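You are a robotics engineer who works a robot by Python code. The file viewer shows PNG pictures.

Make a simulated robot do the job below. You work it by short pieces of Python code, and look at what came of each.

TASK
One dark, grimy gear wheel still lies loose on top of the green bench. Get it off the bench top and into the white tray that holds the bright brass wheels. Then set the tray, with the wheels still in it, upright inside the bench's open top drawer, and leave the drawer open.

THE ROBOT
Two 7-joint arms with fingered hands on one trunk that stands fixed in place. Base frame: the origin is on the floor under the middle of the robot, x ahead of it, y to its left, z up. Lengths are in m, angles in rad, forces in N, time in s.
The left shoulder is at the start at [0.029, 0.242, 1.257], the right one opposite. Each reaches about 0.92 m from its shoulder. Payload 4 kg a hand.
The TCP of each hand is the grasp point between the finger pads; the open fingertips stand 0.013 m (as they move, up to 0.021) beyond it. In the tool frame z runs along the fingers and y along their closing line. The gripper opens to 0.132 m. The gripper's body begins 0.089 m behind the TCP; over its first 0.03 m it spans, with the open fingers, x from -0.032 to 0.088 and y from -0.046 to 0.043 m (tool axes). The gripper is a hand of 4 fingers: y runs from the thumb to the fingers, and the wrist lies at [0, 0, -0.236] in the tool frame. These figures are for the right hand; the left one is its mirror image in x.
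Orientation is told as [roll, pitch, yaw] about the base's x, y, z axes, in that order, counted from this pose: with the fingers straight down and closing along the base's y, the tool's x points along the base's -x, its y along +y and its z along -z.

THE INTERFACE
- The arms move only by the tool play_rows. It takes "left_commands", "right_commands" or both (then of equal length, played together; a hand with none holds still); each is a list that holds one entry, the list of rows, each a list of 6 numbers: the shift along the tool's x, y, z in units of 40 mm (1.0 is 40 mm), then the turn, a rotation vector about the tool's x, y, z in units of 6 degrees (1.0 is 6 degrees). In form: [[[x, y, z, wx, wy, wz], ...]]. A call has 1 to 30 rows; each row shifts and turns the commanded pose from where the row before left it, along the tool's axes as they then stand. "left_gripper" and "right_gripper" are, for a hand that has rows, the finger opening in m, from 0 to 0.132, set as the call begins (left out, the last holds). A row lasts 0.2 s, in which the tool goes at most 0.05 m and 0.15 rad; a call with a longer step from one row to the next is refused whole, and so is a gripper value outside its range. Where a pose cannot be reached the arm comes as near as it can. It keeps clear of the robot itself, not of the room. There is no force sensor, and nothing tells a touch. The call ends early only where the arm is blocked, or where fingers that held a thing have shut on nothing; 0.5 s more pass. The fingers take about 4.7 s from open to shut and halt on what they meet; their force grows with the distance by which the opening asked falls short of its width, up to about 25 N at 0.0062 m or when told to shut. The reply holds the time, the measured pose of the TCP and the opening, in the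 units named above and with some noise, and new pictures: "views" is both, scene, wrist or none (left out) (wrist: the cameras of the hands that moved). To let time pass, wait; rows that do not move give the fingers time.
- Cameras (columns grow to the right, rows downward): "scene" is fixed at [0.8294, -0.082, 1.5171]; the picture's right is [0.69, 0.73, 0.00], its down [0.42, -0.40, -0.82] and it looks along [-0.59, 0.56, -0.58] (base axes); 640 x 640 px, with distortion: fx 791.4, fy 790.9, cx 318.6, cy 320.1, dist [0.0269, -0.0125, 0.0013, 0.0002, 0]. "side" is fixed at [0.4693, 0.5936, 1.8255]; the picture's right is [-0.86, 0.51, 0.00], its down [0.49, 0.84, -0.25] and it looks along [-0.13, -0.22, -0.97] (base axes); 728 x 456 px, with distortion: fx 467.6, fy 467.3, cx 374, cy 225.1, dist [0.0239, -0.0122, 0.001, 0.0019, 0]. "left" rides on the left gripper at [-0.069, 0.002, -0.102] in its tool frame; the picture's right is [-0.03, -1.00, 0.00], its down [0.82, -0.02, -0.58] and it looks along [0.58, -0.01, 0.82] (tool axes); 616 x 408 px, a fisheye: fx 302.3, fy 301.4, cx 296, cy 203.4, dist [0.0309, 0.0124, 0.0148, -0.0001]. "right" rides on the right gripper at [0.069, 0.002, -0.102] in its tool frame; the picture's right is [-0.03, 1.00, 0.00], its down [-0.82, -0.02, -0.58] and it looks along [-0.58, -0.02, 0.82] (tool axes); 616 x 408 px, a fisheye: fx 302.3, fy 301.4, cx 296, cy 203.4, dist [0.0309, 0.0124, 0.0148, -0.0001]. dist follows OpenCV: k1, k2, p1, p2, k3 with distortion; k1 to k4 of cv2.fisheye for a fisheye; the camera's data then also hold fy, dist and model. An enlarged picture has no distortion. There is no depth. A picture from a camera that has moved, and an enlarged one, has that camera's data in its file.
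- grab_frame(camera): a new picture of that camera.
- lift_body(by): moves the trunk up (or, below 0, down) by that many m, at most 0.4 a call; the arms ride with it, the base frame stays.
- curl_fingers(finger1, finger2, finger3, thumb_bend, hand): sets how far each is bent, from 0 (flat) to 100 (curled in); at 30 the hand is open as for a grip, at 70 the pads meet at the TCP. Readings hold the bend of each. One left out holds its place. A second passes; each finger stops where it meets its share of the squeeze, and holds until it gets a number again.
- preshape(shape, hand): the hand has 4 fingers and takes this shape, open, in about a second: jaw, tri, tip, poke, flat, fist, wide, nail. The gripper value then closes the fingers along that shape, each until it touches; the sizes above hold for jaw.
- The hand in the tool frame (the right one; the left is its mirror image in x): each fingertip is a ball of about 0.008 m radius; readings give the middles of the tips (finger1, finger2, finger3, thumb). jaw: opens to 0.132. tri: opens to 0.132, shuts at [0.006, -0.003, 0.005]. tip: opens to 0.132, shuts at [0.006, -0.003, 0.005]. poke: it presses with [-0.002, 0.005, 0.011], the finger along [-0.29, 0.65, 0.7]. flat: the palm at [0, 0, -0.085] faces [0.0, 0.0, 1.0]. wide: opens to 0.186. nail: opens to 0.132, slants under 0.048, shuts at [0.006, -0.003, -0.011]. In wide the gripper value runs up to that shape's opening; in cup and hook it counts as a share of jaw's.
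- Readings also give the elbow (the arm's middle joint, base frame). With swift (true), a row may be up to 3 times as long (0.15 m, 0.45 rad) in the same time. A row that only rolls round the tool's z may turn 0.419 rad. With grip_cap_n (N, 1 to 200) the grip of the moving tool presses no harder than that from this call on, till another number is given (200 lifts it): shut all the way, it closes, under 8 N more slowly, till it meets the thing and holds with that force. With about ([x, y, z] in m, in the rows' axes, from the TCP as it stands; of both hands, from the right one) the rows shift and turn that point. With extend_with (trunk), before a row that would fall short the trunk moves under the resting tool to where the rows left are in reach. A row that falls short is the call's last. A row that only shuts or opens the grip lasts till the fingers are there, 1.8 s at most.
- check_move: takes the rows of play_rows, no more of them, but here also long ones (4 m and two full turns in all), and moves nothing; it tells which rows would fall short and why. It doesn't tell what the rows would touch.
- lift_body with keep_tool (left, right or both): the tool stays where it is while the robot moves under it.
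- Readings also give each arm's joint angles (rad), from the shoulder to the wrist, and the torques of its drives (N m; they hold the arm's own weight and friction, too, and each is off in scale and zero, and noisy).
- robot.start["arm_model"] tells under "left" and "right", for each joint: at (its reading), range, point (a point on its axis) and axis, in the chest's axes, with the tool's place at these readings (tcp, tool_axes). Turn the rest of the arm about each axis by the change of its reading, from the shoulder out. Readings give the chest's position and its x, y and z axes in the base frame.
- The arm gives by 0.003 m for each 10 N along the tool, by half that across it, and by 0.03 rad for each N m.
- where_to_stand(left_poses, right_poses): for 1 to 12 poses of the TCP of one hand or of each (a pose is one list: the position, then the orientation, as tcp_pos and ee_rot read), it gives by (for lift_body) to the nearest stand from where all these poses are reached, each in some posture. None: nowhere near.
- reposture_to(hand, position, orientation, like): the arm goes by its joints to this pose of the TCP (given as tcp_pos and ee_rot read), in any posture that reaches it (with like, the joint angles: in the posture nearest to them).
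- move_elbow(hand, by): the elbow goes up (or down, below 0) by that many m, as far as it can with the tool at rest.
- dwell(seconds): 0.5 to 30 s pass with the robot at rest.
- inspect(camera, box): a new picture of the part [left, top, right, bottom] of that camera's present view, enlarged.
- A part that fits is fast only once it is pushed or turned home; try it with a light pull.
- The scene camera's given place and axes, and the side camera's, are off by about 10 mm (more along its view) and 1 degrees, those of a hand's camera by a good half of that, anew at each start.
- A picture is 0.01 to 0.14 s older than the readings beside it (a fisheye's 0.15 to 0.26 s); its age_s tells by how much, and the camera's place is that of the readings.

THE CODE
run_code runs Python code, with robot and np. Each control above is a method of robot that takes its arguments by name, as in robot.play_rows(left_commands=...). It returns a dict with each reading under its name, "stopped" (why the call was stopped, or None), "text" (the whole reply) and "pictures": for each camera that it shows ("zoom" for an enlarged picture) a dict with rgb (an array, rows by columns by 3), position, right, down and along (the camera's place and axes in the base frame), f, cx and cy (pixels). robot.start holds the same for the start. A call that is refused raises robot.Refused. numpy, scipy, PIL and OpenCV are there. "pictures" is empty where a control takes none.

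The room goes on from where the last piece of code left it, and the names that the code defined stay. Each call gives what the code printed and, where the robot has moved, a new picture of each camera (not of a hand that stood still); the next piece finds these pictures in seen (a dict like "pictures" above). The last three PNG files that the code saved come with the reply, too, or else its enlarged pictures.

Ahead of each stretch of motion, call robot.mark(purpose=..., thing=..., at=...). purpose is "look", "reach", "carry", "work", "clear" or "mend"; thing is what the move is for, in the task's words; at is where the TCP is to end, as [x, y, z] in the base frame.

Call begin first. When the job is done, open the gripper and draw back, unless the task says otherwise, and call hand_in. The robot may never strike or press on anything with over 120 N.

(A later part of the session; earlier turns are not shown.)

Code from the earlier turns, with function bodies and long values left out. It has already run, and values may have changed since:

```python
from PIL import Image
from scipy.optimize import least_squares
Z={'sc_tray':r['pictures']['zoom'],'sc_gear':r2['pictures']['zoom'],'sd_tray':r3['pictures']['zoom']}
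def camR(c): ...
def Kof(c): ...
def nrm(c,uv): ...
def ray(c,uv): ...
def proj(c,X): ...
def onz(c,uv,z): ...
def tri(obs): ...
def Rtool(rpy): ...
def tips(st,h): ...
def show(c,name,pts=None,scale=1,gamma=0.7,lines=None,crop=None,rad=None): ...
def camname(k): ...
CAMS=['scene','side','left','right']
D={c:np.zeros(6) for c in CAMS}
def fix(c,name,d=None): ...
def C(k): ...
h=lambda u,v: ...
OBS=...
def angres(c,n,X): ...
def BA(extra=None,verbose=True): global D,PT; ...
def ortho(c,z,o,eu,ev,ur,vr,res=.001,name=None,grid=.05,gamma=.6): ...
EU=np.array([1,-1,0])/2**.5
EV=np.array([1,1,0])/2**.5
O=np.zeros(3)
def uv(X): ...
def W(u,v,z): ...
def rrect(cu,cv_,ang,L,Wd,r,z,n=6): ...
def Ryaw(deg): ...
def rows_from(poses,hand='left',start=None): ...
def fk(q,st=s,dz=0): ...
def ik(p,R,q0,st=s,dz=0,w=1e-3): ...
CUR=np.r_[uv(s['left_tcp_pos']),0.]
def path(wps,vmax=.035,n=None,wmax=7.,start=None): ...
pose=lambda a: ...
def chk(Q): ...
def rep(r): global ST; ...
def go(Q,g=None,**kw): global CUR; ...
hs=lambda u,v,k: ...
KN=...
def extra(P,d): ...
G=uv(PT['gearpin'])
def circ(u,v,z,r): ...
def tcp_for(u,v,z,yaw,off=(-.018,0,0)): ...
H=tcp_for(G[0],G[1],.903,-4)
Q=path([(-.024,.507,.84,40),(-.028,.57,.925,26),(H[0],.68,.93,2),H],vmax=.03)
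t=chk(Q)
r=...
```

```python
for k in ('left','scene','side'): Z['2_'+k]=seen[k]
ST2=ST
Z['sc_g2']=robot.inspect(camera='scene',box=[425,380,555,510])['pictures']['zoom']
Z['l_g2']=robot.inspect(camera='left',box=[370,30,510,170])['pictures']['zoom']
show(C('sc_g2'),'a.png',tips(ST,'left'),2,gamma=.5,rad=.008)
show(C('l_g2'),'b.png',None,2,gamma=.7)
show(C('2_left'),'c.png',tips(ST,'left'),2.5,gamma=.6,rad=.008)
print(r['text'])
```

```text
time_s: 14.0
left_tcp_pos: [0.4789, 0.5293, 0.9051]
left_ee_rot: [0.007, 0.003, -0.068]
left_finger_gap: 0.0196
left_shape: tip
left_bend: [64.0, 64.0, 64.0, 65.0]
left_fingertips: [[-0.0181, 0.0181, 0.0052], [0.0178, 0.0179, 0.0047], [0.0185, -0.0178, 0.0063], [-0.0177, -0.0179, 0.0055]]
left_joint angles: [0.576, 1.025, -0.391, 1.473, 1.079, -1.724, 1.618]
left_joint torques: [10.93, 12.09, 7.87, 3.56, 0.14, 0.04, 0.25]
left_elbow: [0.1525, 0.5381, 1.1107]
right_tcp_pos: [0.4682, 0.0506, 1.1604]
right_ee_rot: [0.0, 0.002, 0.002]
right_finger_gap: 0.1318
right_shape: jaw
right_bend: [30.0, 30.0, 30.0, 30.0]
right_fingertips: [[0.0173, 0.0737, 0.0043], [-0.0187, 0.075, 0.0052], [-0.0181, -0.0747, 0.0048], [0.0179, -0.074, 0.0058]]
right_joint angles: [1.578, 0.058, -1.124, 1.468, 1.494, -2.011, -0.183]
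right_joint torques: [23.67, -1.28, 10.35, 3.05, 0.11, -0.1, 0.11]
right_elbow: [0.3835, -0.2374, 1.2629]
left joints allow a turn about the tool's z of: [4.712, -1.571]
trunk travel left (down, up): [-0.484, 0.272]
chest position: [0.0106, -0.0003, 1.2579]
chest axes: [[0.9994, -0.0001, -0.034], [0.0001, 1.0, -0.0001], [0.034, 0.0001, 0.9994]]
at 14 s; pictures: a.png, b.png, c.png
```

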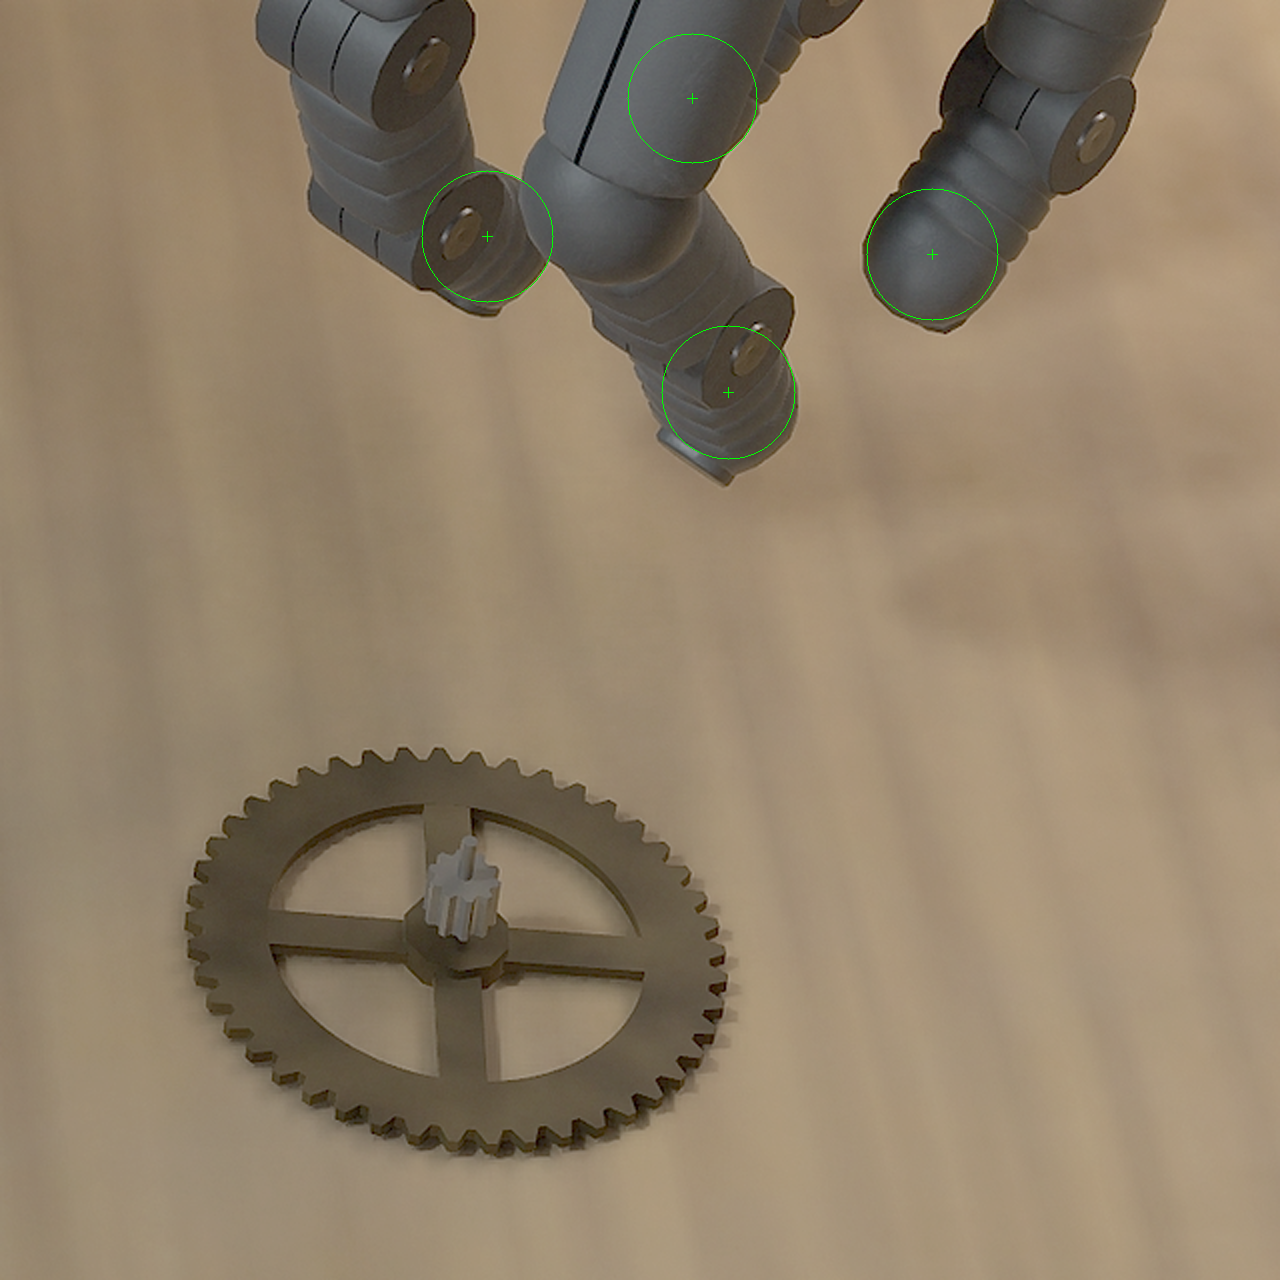

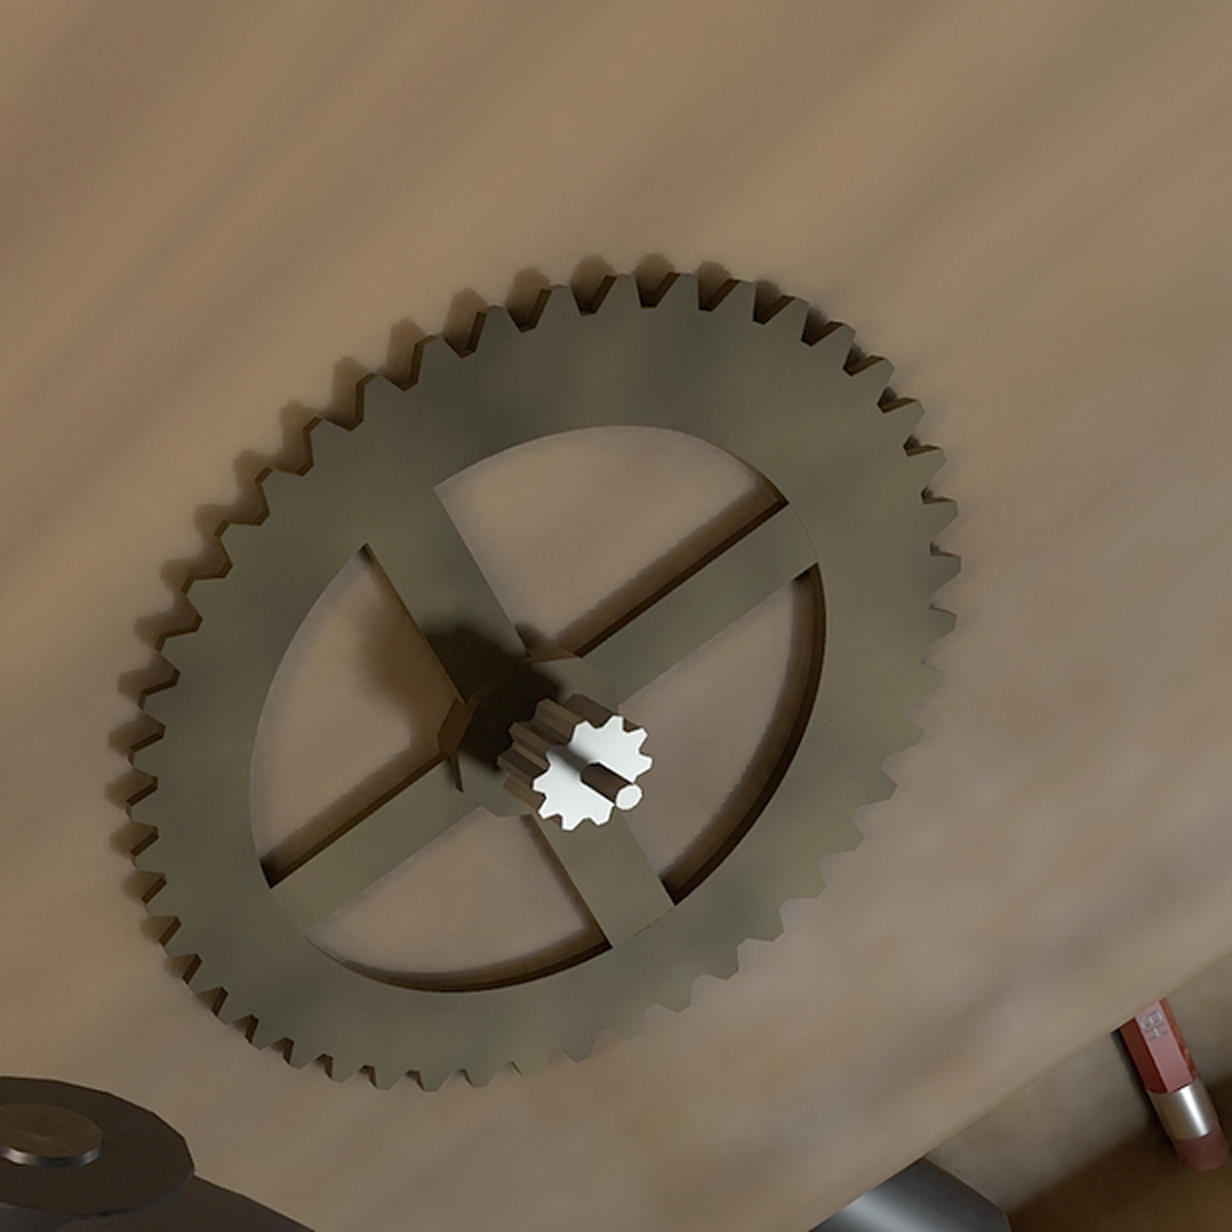

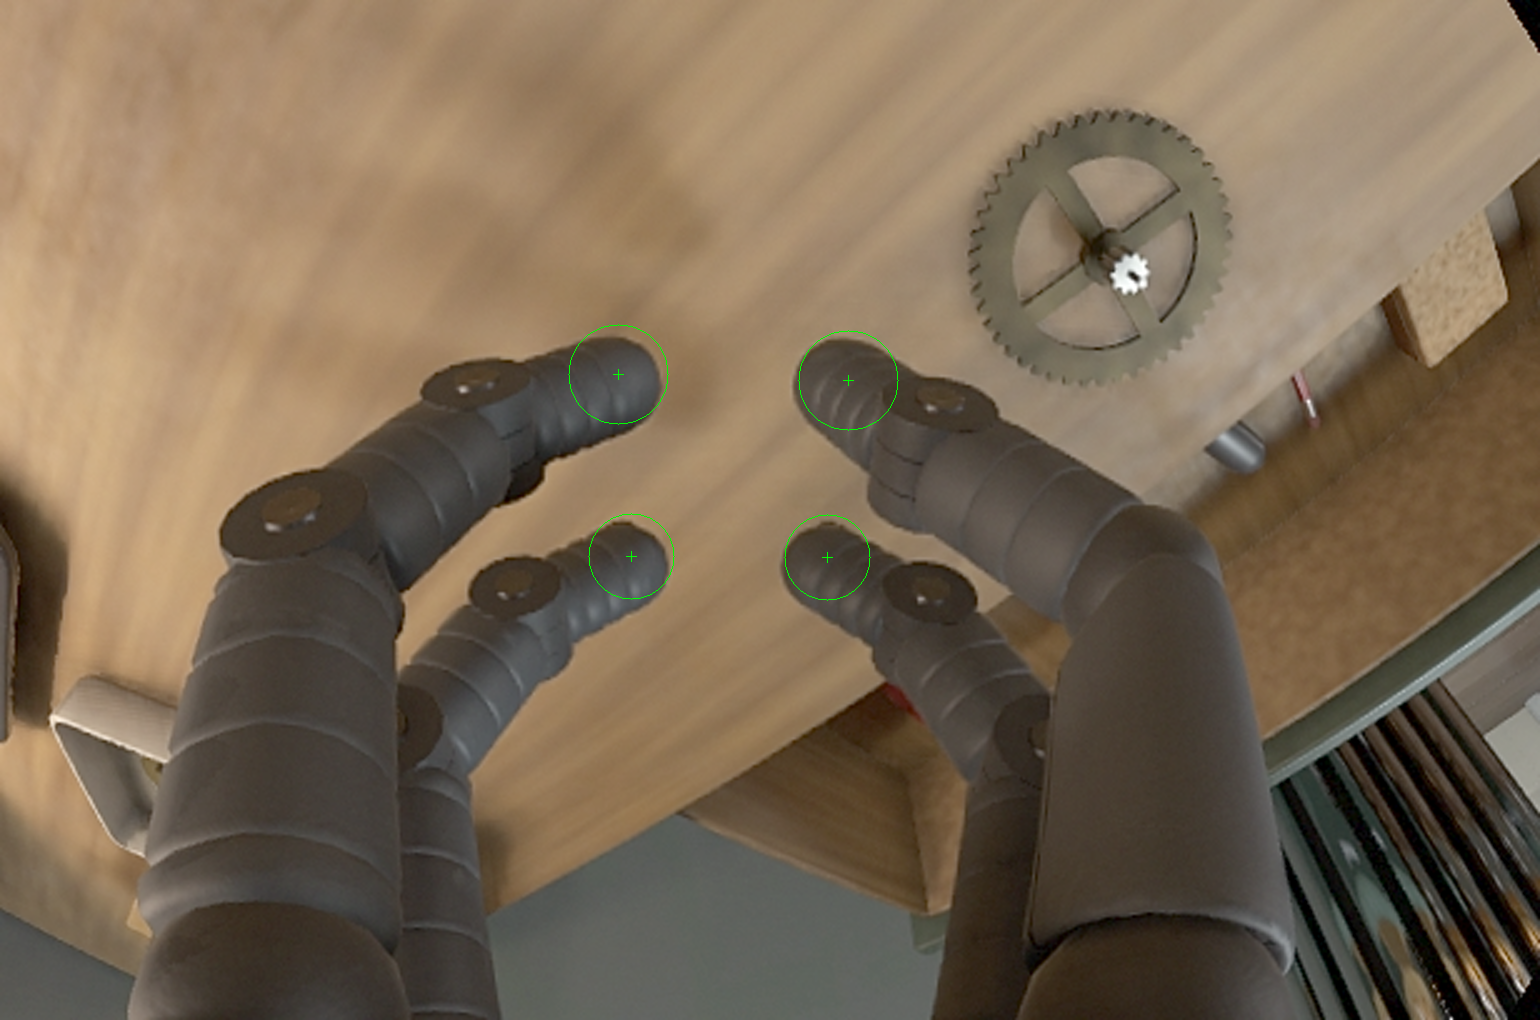

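```python
pairs={'g2pin':((470,842),(628,797)),'g2top':((464,874),(591,772)),'c1':((423,805),(306,932)),'c2':((471,808),(270,889)),'c3':((641,936),(366,543)),'c4':((645,972),(435,487)),'c5':((486,1082),(790,503)),'c6':((439,1078),(819,565)),'c7':((269,944),(676,904)),'c8':((270,910),(612,949))}
for n,(a,b) in pairs.items():
    X,e=tri([(C('sc_g2'),hs(*a,2)),(C('l_g2'),hs(*b,2))]); print(n,uv(X),e)
for n in ('g2pin','c2','c6'):
    a,b=pairs[n]; OBS[n]=[('sc_g2',hs(*a,2)),('l_g2',hs(*b,2))]
T2=tips(ST2,'left')
KN+=[('2_left',hs(611,381,2.5),T2[0]),('2_left',hs(624,562,2.5),T2[1]),('2_left',hs(824,563,2.5),T2[2]),('2_left',hs(842,386,2.5),T2[3]),('sc_g2',hs(930,256,2),T2[0]),('sc_g2',hs(728,402,2),T2[3])]
def extra2(P,d): return extra(P,d)+[(P['g2pin'][2]-P['gearpin'][2])/.0003]
BA(extra2,verbose=False)
for c in CAMS: print(c,D[c])
for n in ('gearpin','g2pin','c2','c6','w1','w2','w3','floorL'): print(n,uv(PT[n]))
Z['sd_tray3']=robot.inspect(camera='side',box=[405,312,565,412])['pictures']['zoom']
ortho(C('sd_tray3'),.866,O,EU,EV,(-.44,-.2),(.62,.86),.00025,'a.png',grid=.02);
```

```text
g2pin [0.0388 0.6766 0.8779] [0.0008, 0.0008]
g2top [0.0387 0.6767 0.8725] [0.0006, 0.0006]
c1 [0.018  0.6758 0.8623] [0.0007, 0.0007]
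c2 [0.0181 0.6811 0.8622] [0.0008, 0.0008]
c3 [0.0378 0.6976 0.8619] [0.0006, 0.0006]
c4 [0.0432 0.6972 0.8619] [0.0006, 0.0006]
c5 [0.0599 0.6773 0.8621] [0.0005, 0.0005]
c6 [0.0595 0.6721 0.8623] [0.0007, 0.0007]
c7 [0.0398 0.6557 0.8624] [0.0007, 0.0007]
c8 [0.0344 0.6563 0.8625] [0.0009, 0.0009]
  res lens l_dr1 [0.0065 1.7203]
  res mb2 l_tray [-1.7685  0.1828]
  res known 0_left [-1.6057  0.8753]
scene [ 0.0013  0.0112 -0.0053 -0.0037 -0.0018  0.0111]
side [-0.0003 -0.0006 -0.0019 -0.0058  0.0048  0.0066]
left [ 0.0024 -0.0008 -0.0003 -0.0042 -0.0013 -0.0001]
right [-0.0002  0.0017 -0.0081  0.0039  0.0029 -0.0008]
gearpin [-0.0222  0.7263  0.879 ]
g2pin [0.0389 0.6769 0.8789]
c2 [0.0183 0.6811 0.8629]
c6 [0.0595 0.6722 0.863 ]
w1 [-0.3164  0.7651  0.8769]
w2 [-0.2693  0.6977  0.8777]
w3 [-0.3096  0.676   0.8787]
floorL [-0.242   0.3565  0.6941]
at 14 s; pictures: a.png
```

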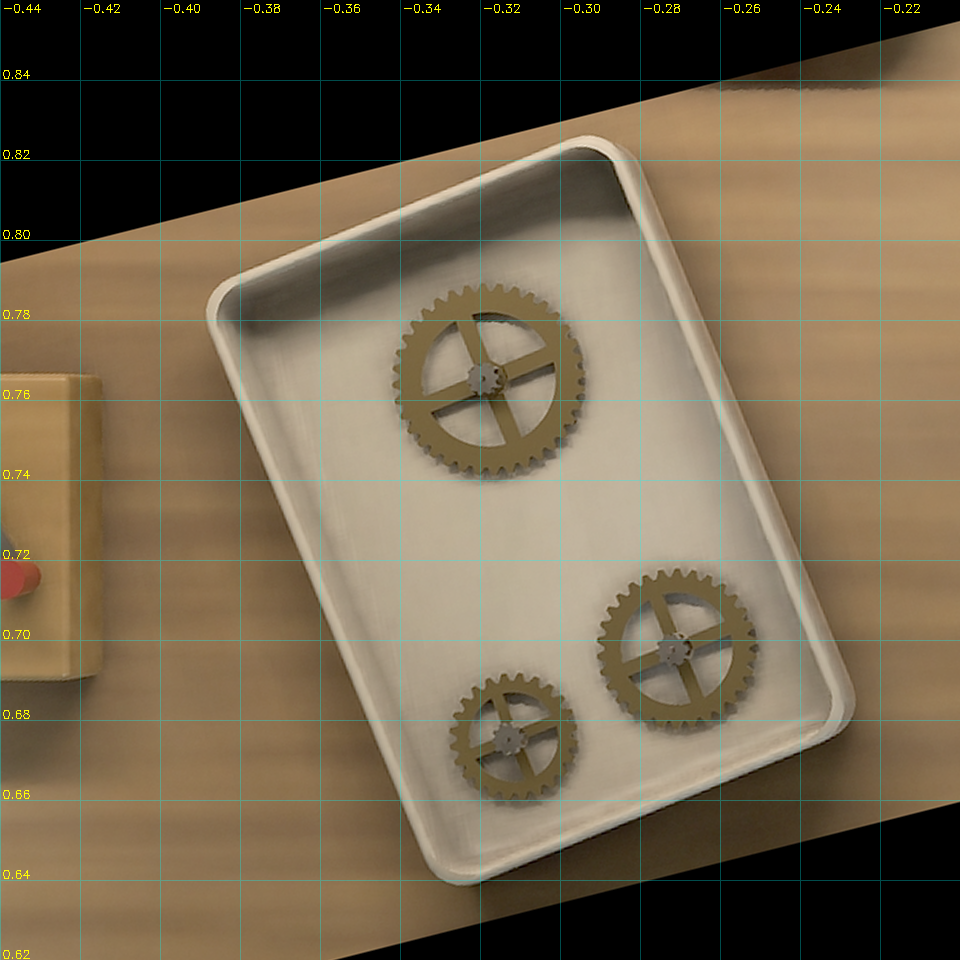

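```python
G=uv(PT['g2pin'])
H=tcp_for(G[0],G[1],.886,-4); print(H)
Q=path([(H[0]-.006,H[1]+.005,.901,-4),H],vmax=.02)
print(Q); t=chk(Q); print(len(Q),t)
def look_gear(box=[415,400,535,520]):
    Z['sc_a']=robot.inspect(camera='scene',box=box)['pictures']['zoom']
    Z['l_a']=robot.inspect(camera='left',box=[190,70,390,270])['pictures']['zoom']
    show(C('sc_a'),'a.png',tips(ST,'left'),1.6,gamma=.5,rad=.008)
    show(C('l_a'),'b.png',np.r_[tips(ST,'left'),[W(*G)]],1.6,gamma=.6)
if t.startswith('every'):
    robot.mark(purpose='reach',thing='dark gear wheel',at=W(H[0],H[1],.878).tolist())
    r=go(Q); print(uv(tips(ST,'left')),G)
    look_gear()
```

```text
[ 0.0253  0.6651  0.886  -4.    ]
[[-0.0327  0.7121  0.903  -4.    ]
 [-0.0246  0.7057  0.903  -4.    ]
 [-0.0111  0.6948  0.9028 -4.    ]
 [ 0.0023  0.684   0.9024 -4.    ]
 [ 0.0157  0.6731  0.9015 -4.    ]
 [ 0.0228  0.6672  0.8953 -4.    ]
 [ 0.0247  0.6656  0.8883 -4.    ]
 [ 0.0253  0.6651  0.886  -4.    ]]
8 every row is in reach
left fingertips at the last pose, as now bent (base frame): [[0.507, 0.468, 0.882], [0.471, 0.471, 0.882], [0.468, 0.435, 0.881], [0.504, 0.433, 0.881]]
t 16.0 stopped None | cmd [ 0.0253  0.6651  0.886  -4.    ] | tcp [0.0255 0.6654 0.887 ] [ 0.23 -0.06 -3.84] gap 0.0196
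 q [0.578, 0.92, -0.442, 1.59, 1.012, -1.761, 1.785] tau [11.81, 9.57, 7.39, 3.98, 0.12, 0.08, 0.2] elbow [-0.2431  0.4844  1.0771] chest [0.0106, -0.0004, 1.2579]
 bend [64.0, 64.0, 64.0, 65.0] tips [[-0.0181, 0.0181, 0.0052], [0.0178, 0.0179, 0.0047], [0.0185, -0.0178, 0.0063], [-0.0177, -0.0179, 0.0055]]
[[0.0272 0.6909 0.8819]
 [0.0003 0.6672 0.8824]
 [0.0232 0.6398 0.8806]
 [0.0506 0.6636 0.8814]] [0.0389 0.6769 0.8789]
at 16 s; pictures: scene, left, side, a.png, b.png
```

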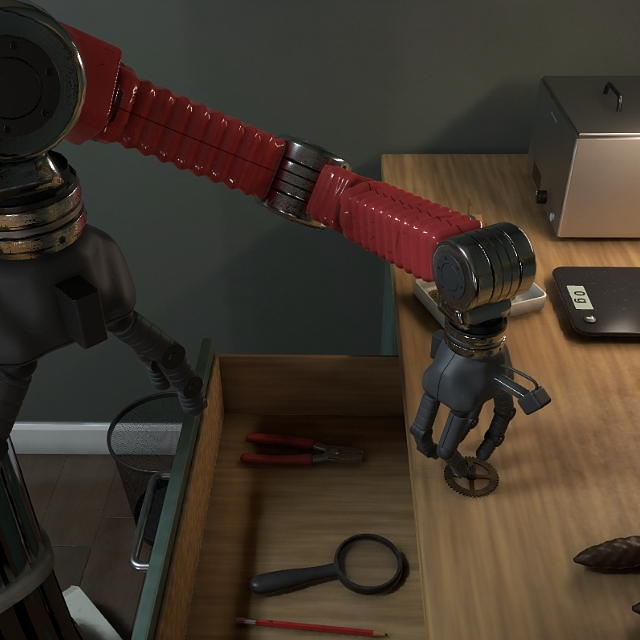

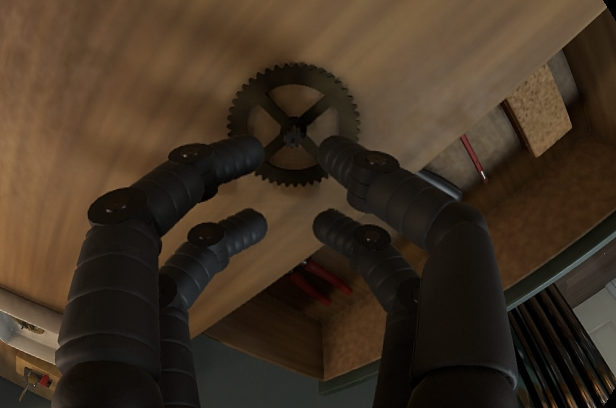

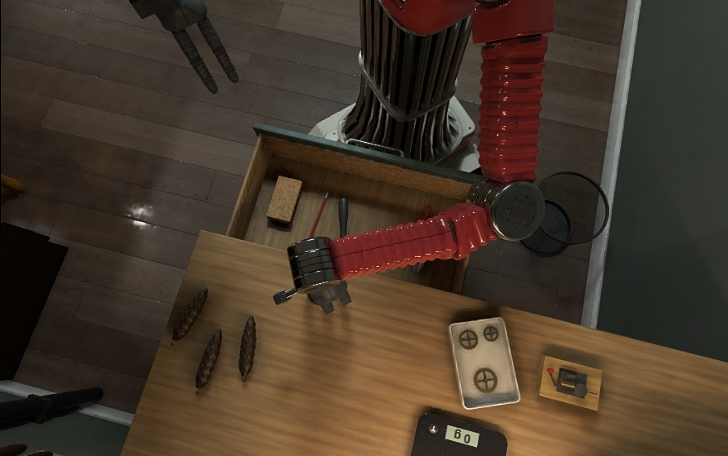

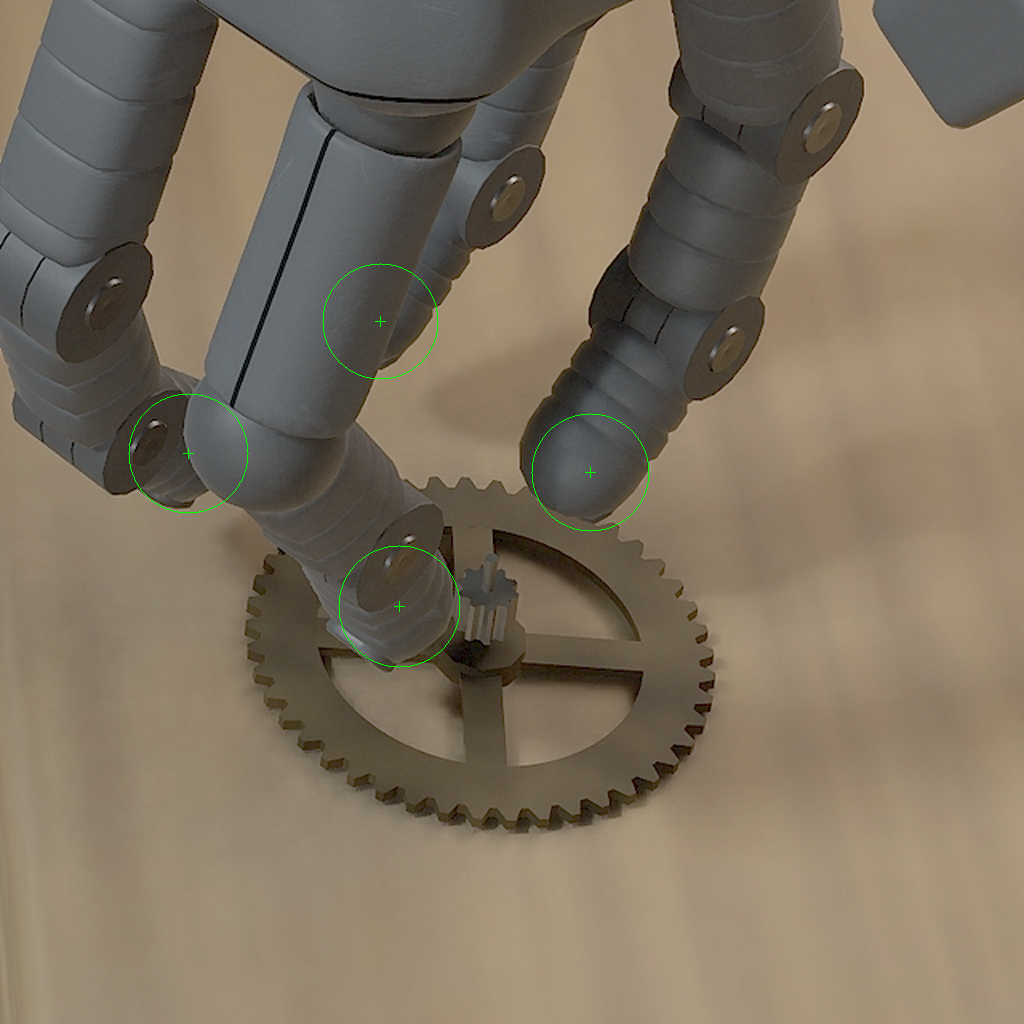

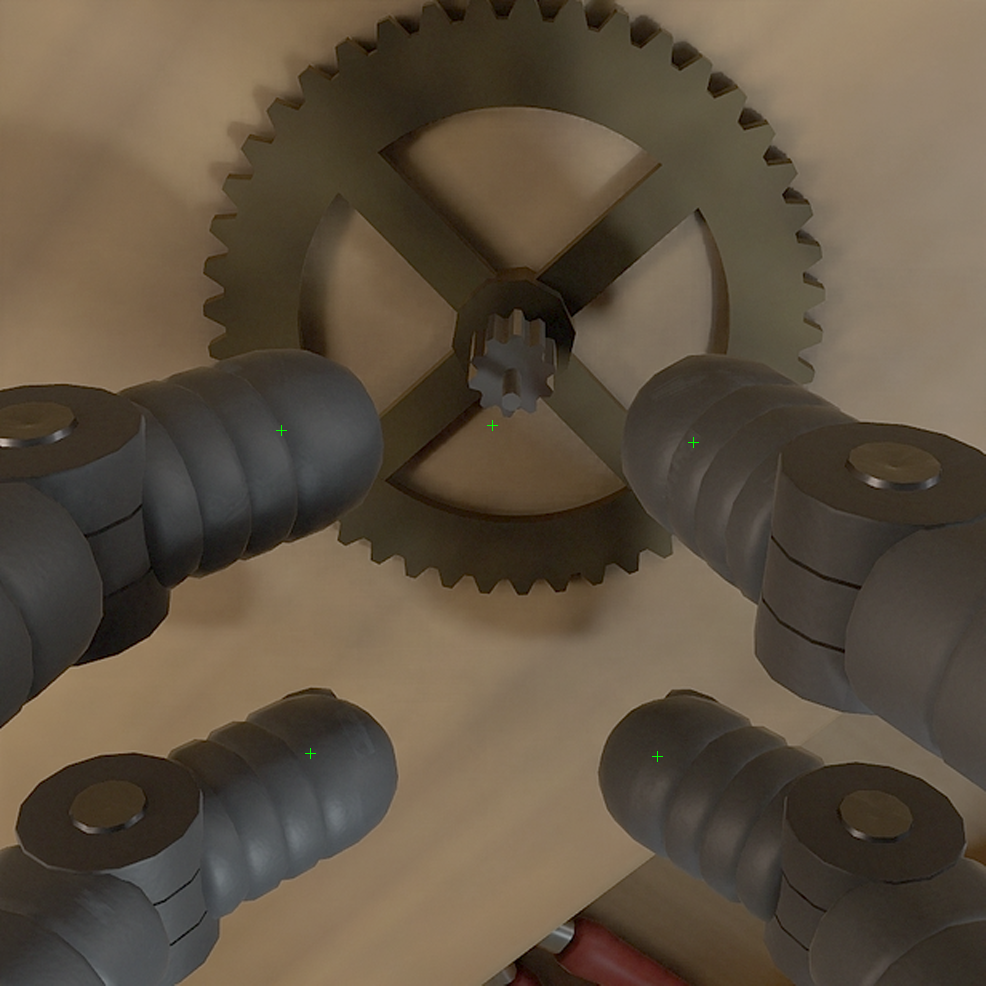

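```python
def T(a,b): return tri([(C('sc_a'),hs(*a,1.6)),(C('l_a'),hs(*b,1.6))])
f1,e1=T((580,457),(296,436)); th,e2=T((393,600),(710,442)); pn,e3=T((492,558),(512,402))
k1,e4=T((642,643),(340,193));k2,e5=T((506,766),(661,164))
print(f1,th,pn,k1,k2,e1,e2,e3,e4,e5); print('pin - mid',pn-(f1+th)/2, 'tips dist',np.linalg.norm(f1-th))
# PnP of the wheel in the hand camera
obj=np.array([onz(C('sc_g2'),hs(*pairs[n][0],2),.863) for n in ('c2','c3','c4','c5','c6')]+[onz(C('sc_g2'),hs(*pairs['c1'][0],2),.863),onz(C('sc_g2'),hs(*pairs['g2pin'][0],2),.8788)])[1:]
img=np.array([hs(*p,1.6) for p in [(340,193),(379,151),(661,164),(699,207),(386,481),(512,402)]])
c=C('l_a')
o=least_squares(lambda d:(proj(c,obj+d)-img).ravel(),np.zeros(3)); print('shift',o.x,o.fun.round(1))
print('pin by PnP',obj[-1]+o.x,'read mid',tips(ST,'left')[[0,3]].mean(0), 'seen mid',(onz(c,hs(296,436,1.6),.8819)+onz(c,hs(710,442,1.6),.8814))/2)
```

```text
[0.5079 0.4675 0.8852] [0.5053 0.4321 0.8832] [0.5083 0.4492 0.8805] [0.5226 0.4643 0.8651] [0.5235 0.4351 0.8647] [0.0008, 0.0008] [0.0005, 0.0005] [0.0006, 0.0006] [0.0004, 0.0004] [0.0008, 0.0008]
pin - mid [ 0.0017 -0.0007 -0.0037] tips dist 0.03550117976465321
shift [ 0.0019 -0.0015  0.0006] [-1.1 -0.1 -0.2 -0.1  2.1  1.5 -0.3  1.2 -1.  -1.1  0.3 -1.4]
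pin by PnP [0.5087 0.4492 0.8794] read mid [0.5064 0.4514 0.8817] seen mid [0.506  0.4501 0.8817]
at 16 s; pictures: none, as the robot has not moved
```

```python
d=uv(np.array([.002,-.0008,-.0102]))
Q=path([CUR+np.r_[d,0]],n=3)
robot.mark(purpose='reach',thing='dark gear wheel',at=W(*Q[-1,:3]).tolist())
r=go(Q); look_gear()
```

```text
t 17.1 stopped None | cmd [ 0.0273  0.6659  0.8758 -4.    ] | tcp [0.0272 0.6643 0.8756] [ 0.11 -0.11 -3.84] gap 0.0198
 q [0.569, 0.909, -0.447, 1.574, 1.002, -1.74, 1.78] tau [10.98, 9.76, 6.46, 4.21, -0.02, -0.1, 0.21] elbow [-0.2411  0.4833  1.079 ] chest [0.0104, -0.0004, 1.258]
 bend [64.0, 64.0, 64.0, 64.0] tips [[-0.0181, 0.0181, 0.0052], [0.0178, 0.0179, 0.0047], [0.0185, -0.0178, 0.0063], [-0.0184, -0.017, 0.0056]]
at 17 s; pictures: scene, left, side, a.png, b.png
```

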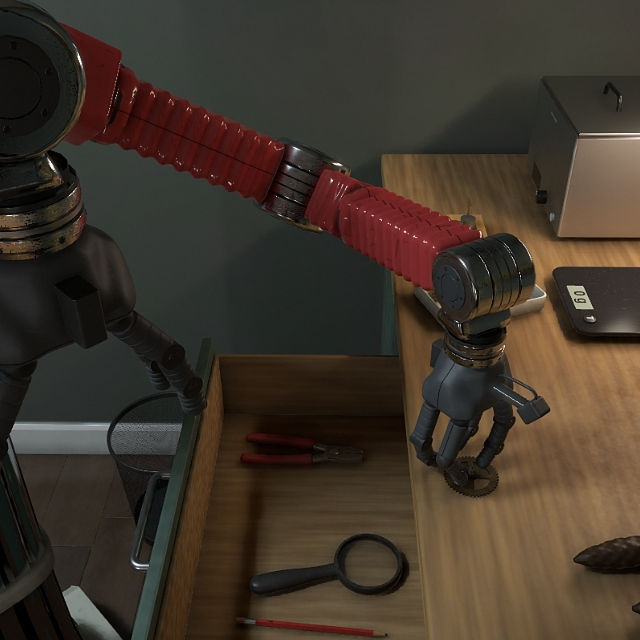

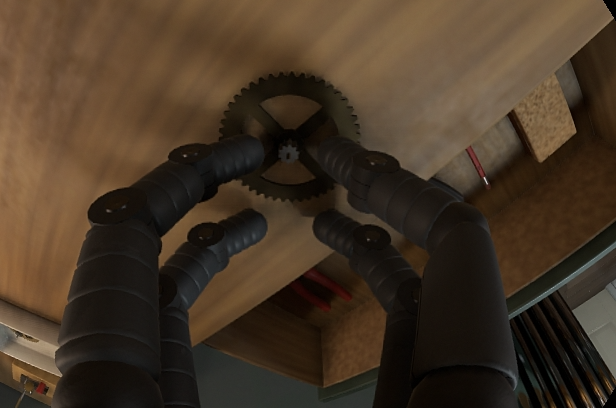

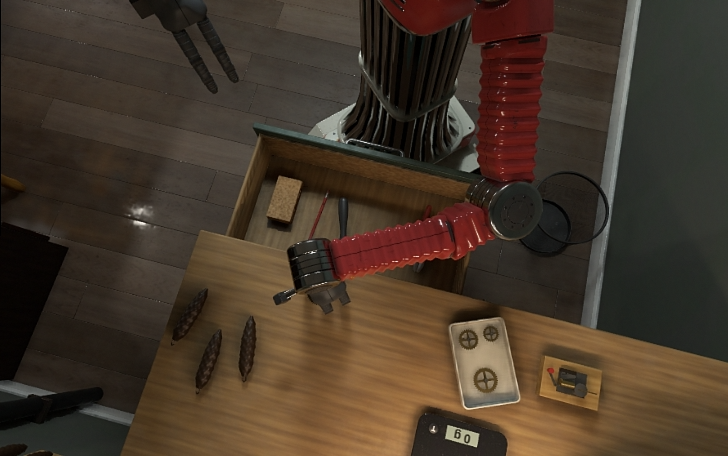

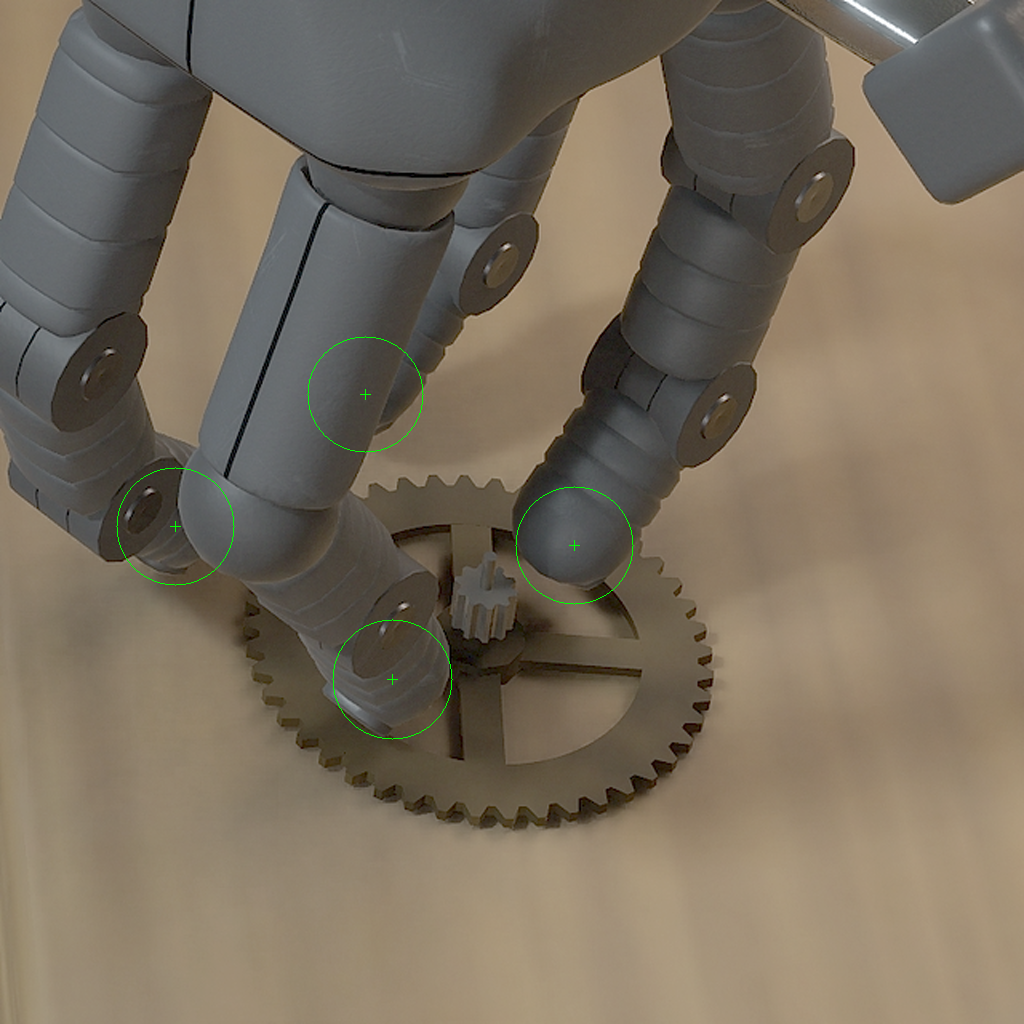

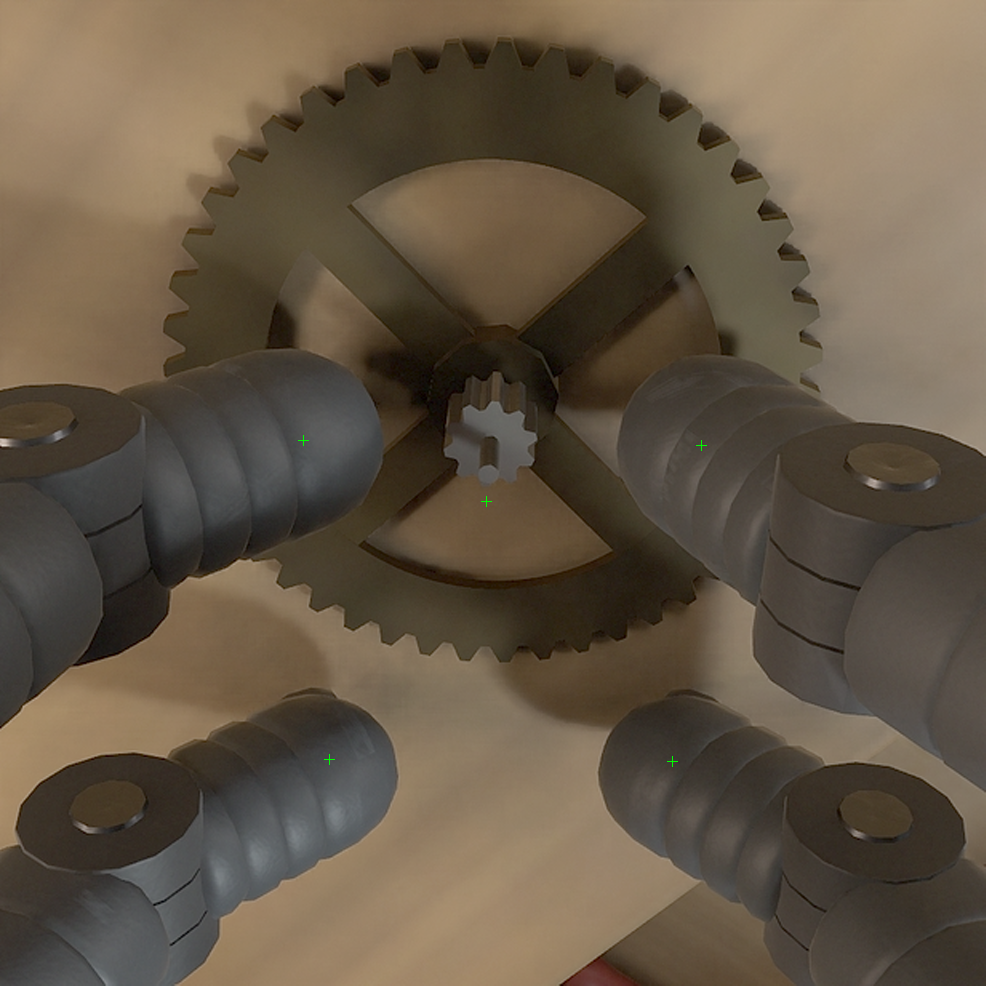

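```python
r=go([CUR],g=0.,grip_cap_n=8); look_gear()
```

```text
t 19.1 stopped None | cmd [ 0.0273  0.6659  0.8758 -4.    ] | tcp [0.028  0.6648 0.877 ] [ 0.23 -0.06 -3.84] gap 0.0005
 q [0.572, 0.908, -0.449, 1.571, 0.998, -1.742, 1.778] tau [12.21, 9.52, 7.08, 3.67, 0.04, -0.12, 0.08] elbow [-0.2454  0.4851  1.0768] chest [0.0106, -0.0004, 1.2579]
 bend [67.0, 71.0, 72.0, 70.0] tips [[-0.0179, 0.0129, 0.0052], [0.0185, 0.0064, 0.004], [0.0186, -0.0041, 0.0048], [-0.0181, -0.0065, 0.0047]]
at 19 s; pictures: scene, left, side, a.png, b.png
```

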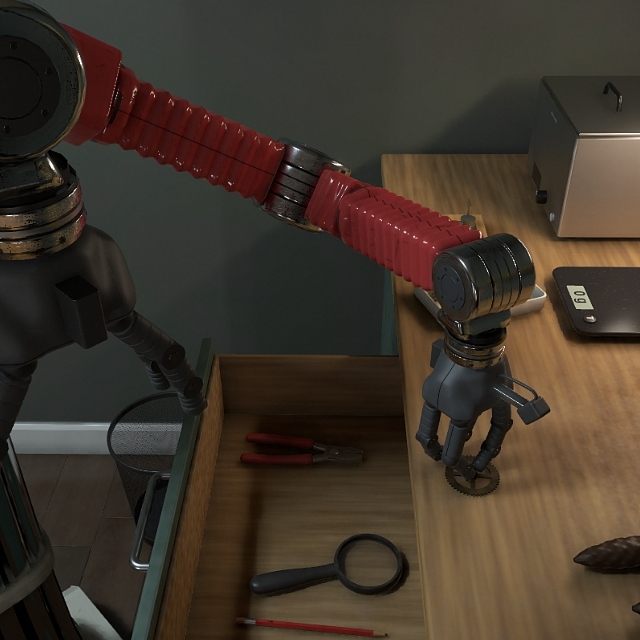

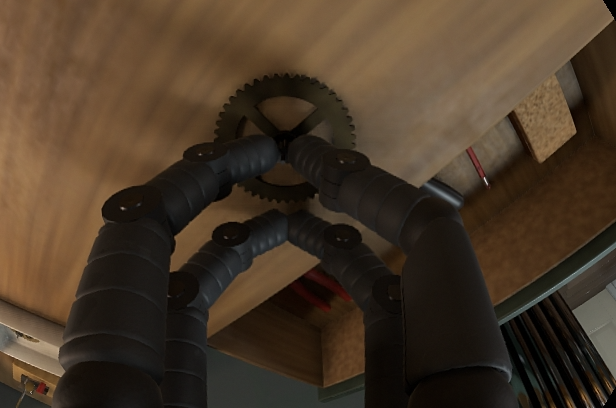

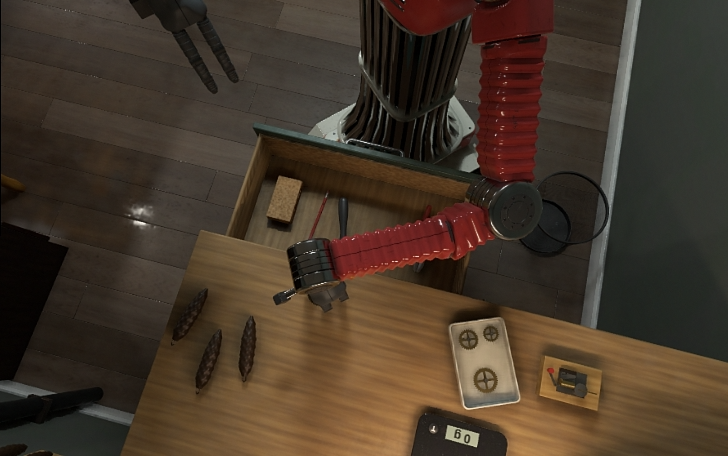

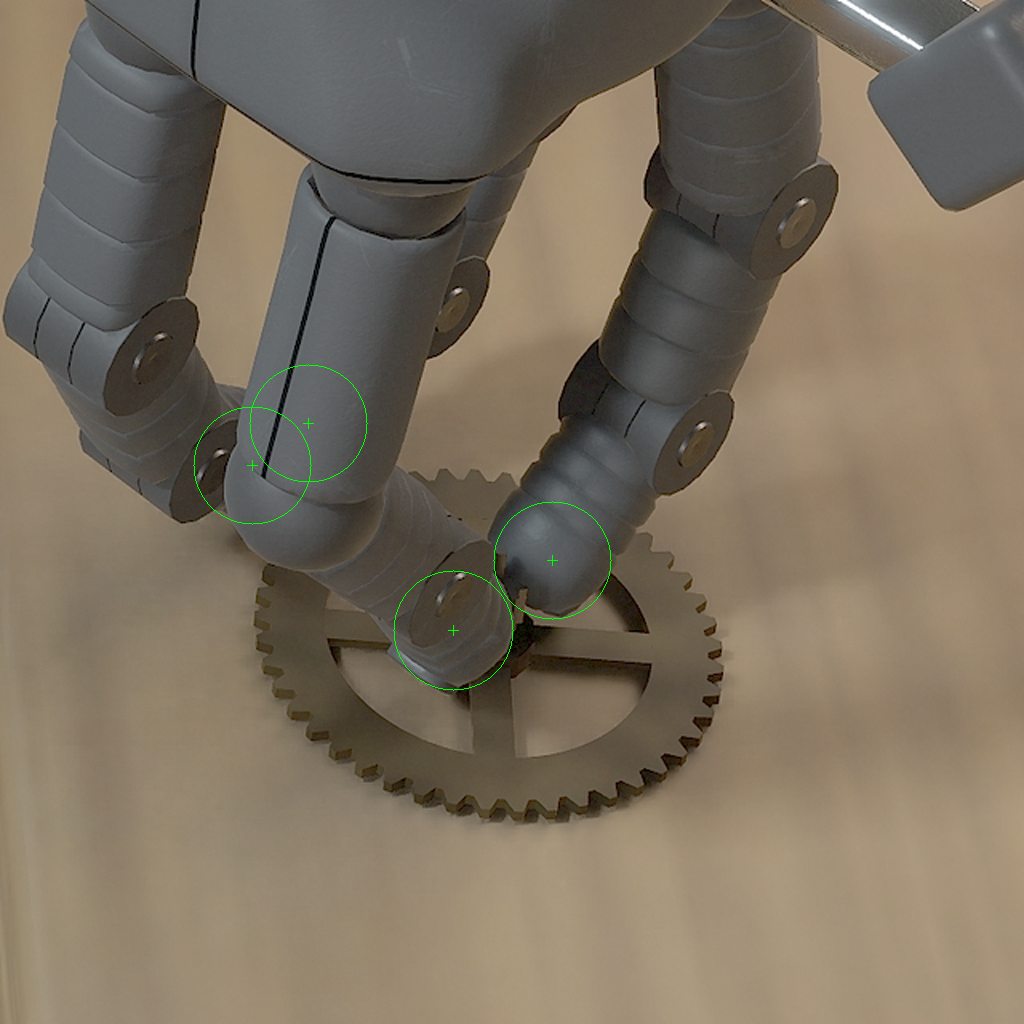

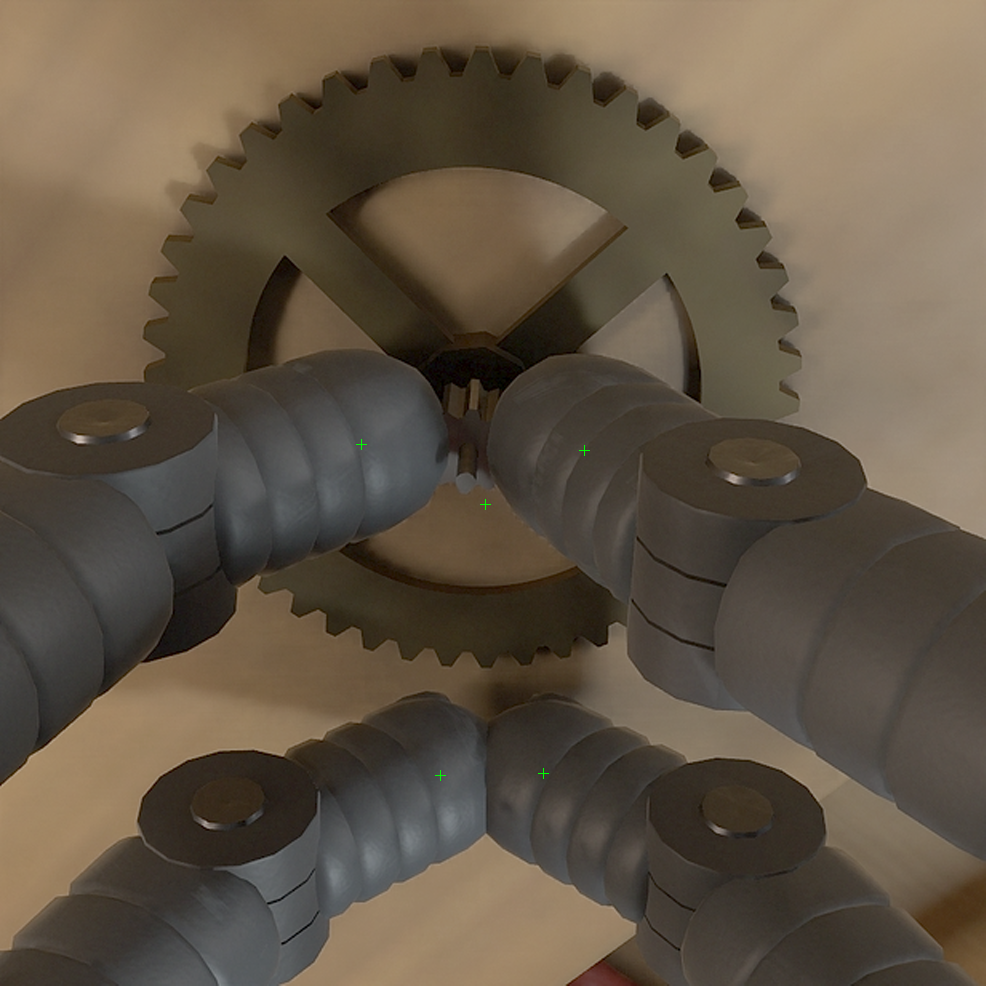

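```python
OFF=(-.018,.003,0)
DROP=tcp_for(-.296,.7265,.883,-18,OFF); print(DROP)
robot.mark(purpose='carry',thing='dark gear wheel',at=W(*DROP[:3]).tolist())
Q=np.array([CUR+[0,0,dz,0] for dz in (.004,.011,.019,.027)])
r=go(Q); look_gear([415,385,535,505])
```

```text
[ -0.3107   0.7157   0.883  -18.    ]
t 20.3 stopped None | cmd [ 0.0273  0.6659  0.9028 -4.    ] | tcp [0.0284 0.6652 0.9033] [ 0.23 -0.06 -3.84] gap 0.0001
 q [0.602, 0.922, -0.433, 1.602, 1.025, -1.798, 1.792] tau [12.76, 9.18, 7.41, 3.43, 0.11, -0.15, 0.13] elbow [-0.2423  0.4865  1.0839] chest [0.0106, -0.0003, 1.2579]
 bend [67.0, 70.0, 71.0, 70.0] tips [[-0.0179, 0.0129, 0.0052], [0.0179, 0.0077, 0.0054], [0.0185, -0.0051, 0.0054], [-0.018, -0.0062, 0.0057]]
at 20 s; pictures: scene, left, side, a.png, b.png
```

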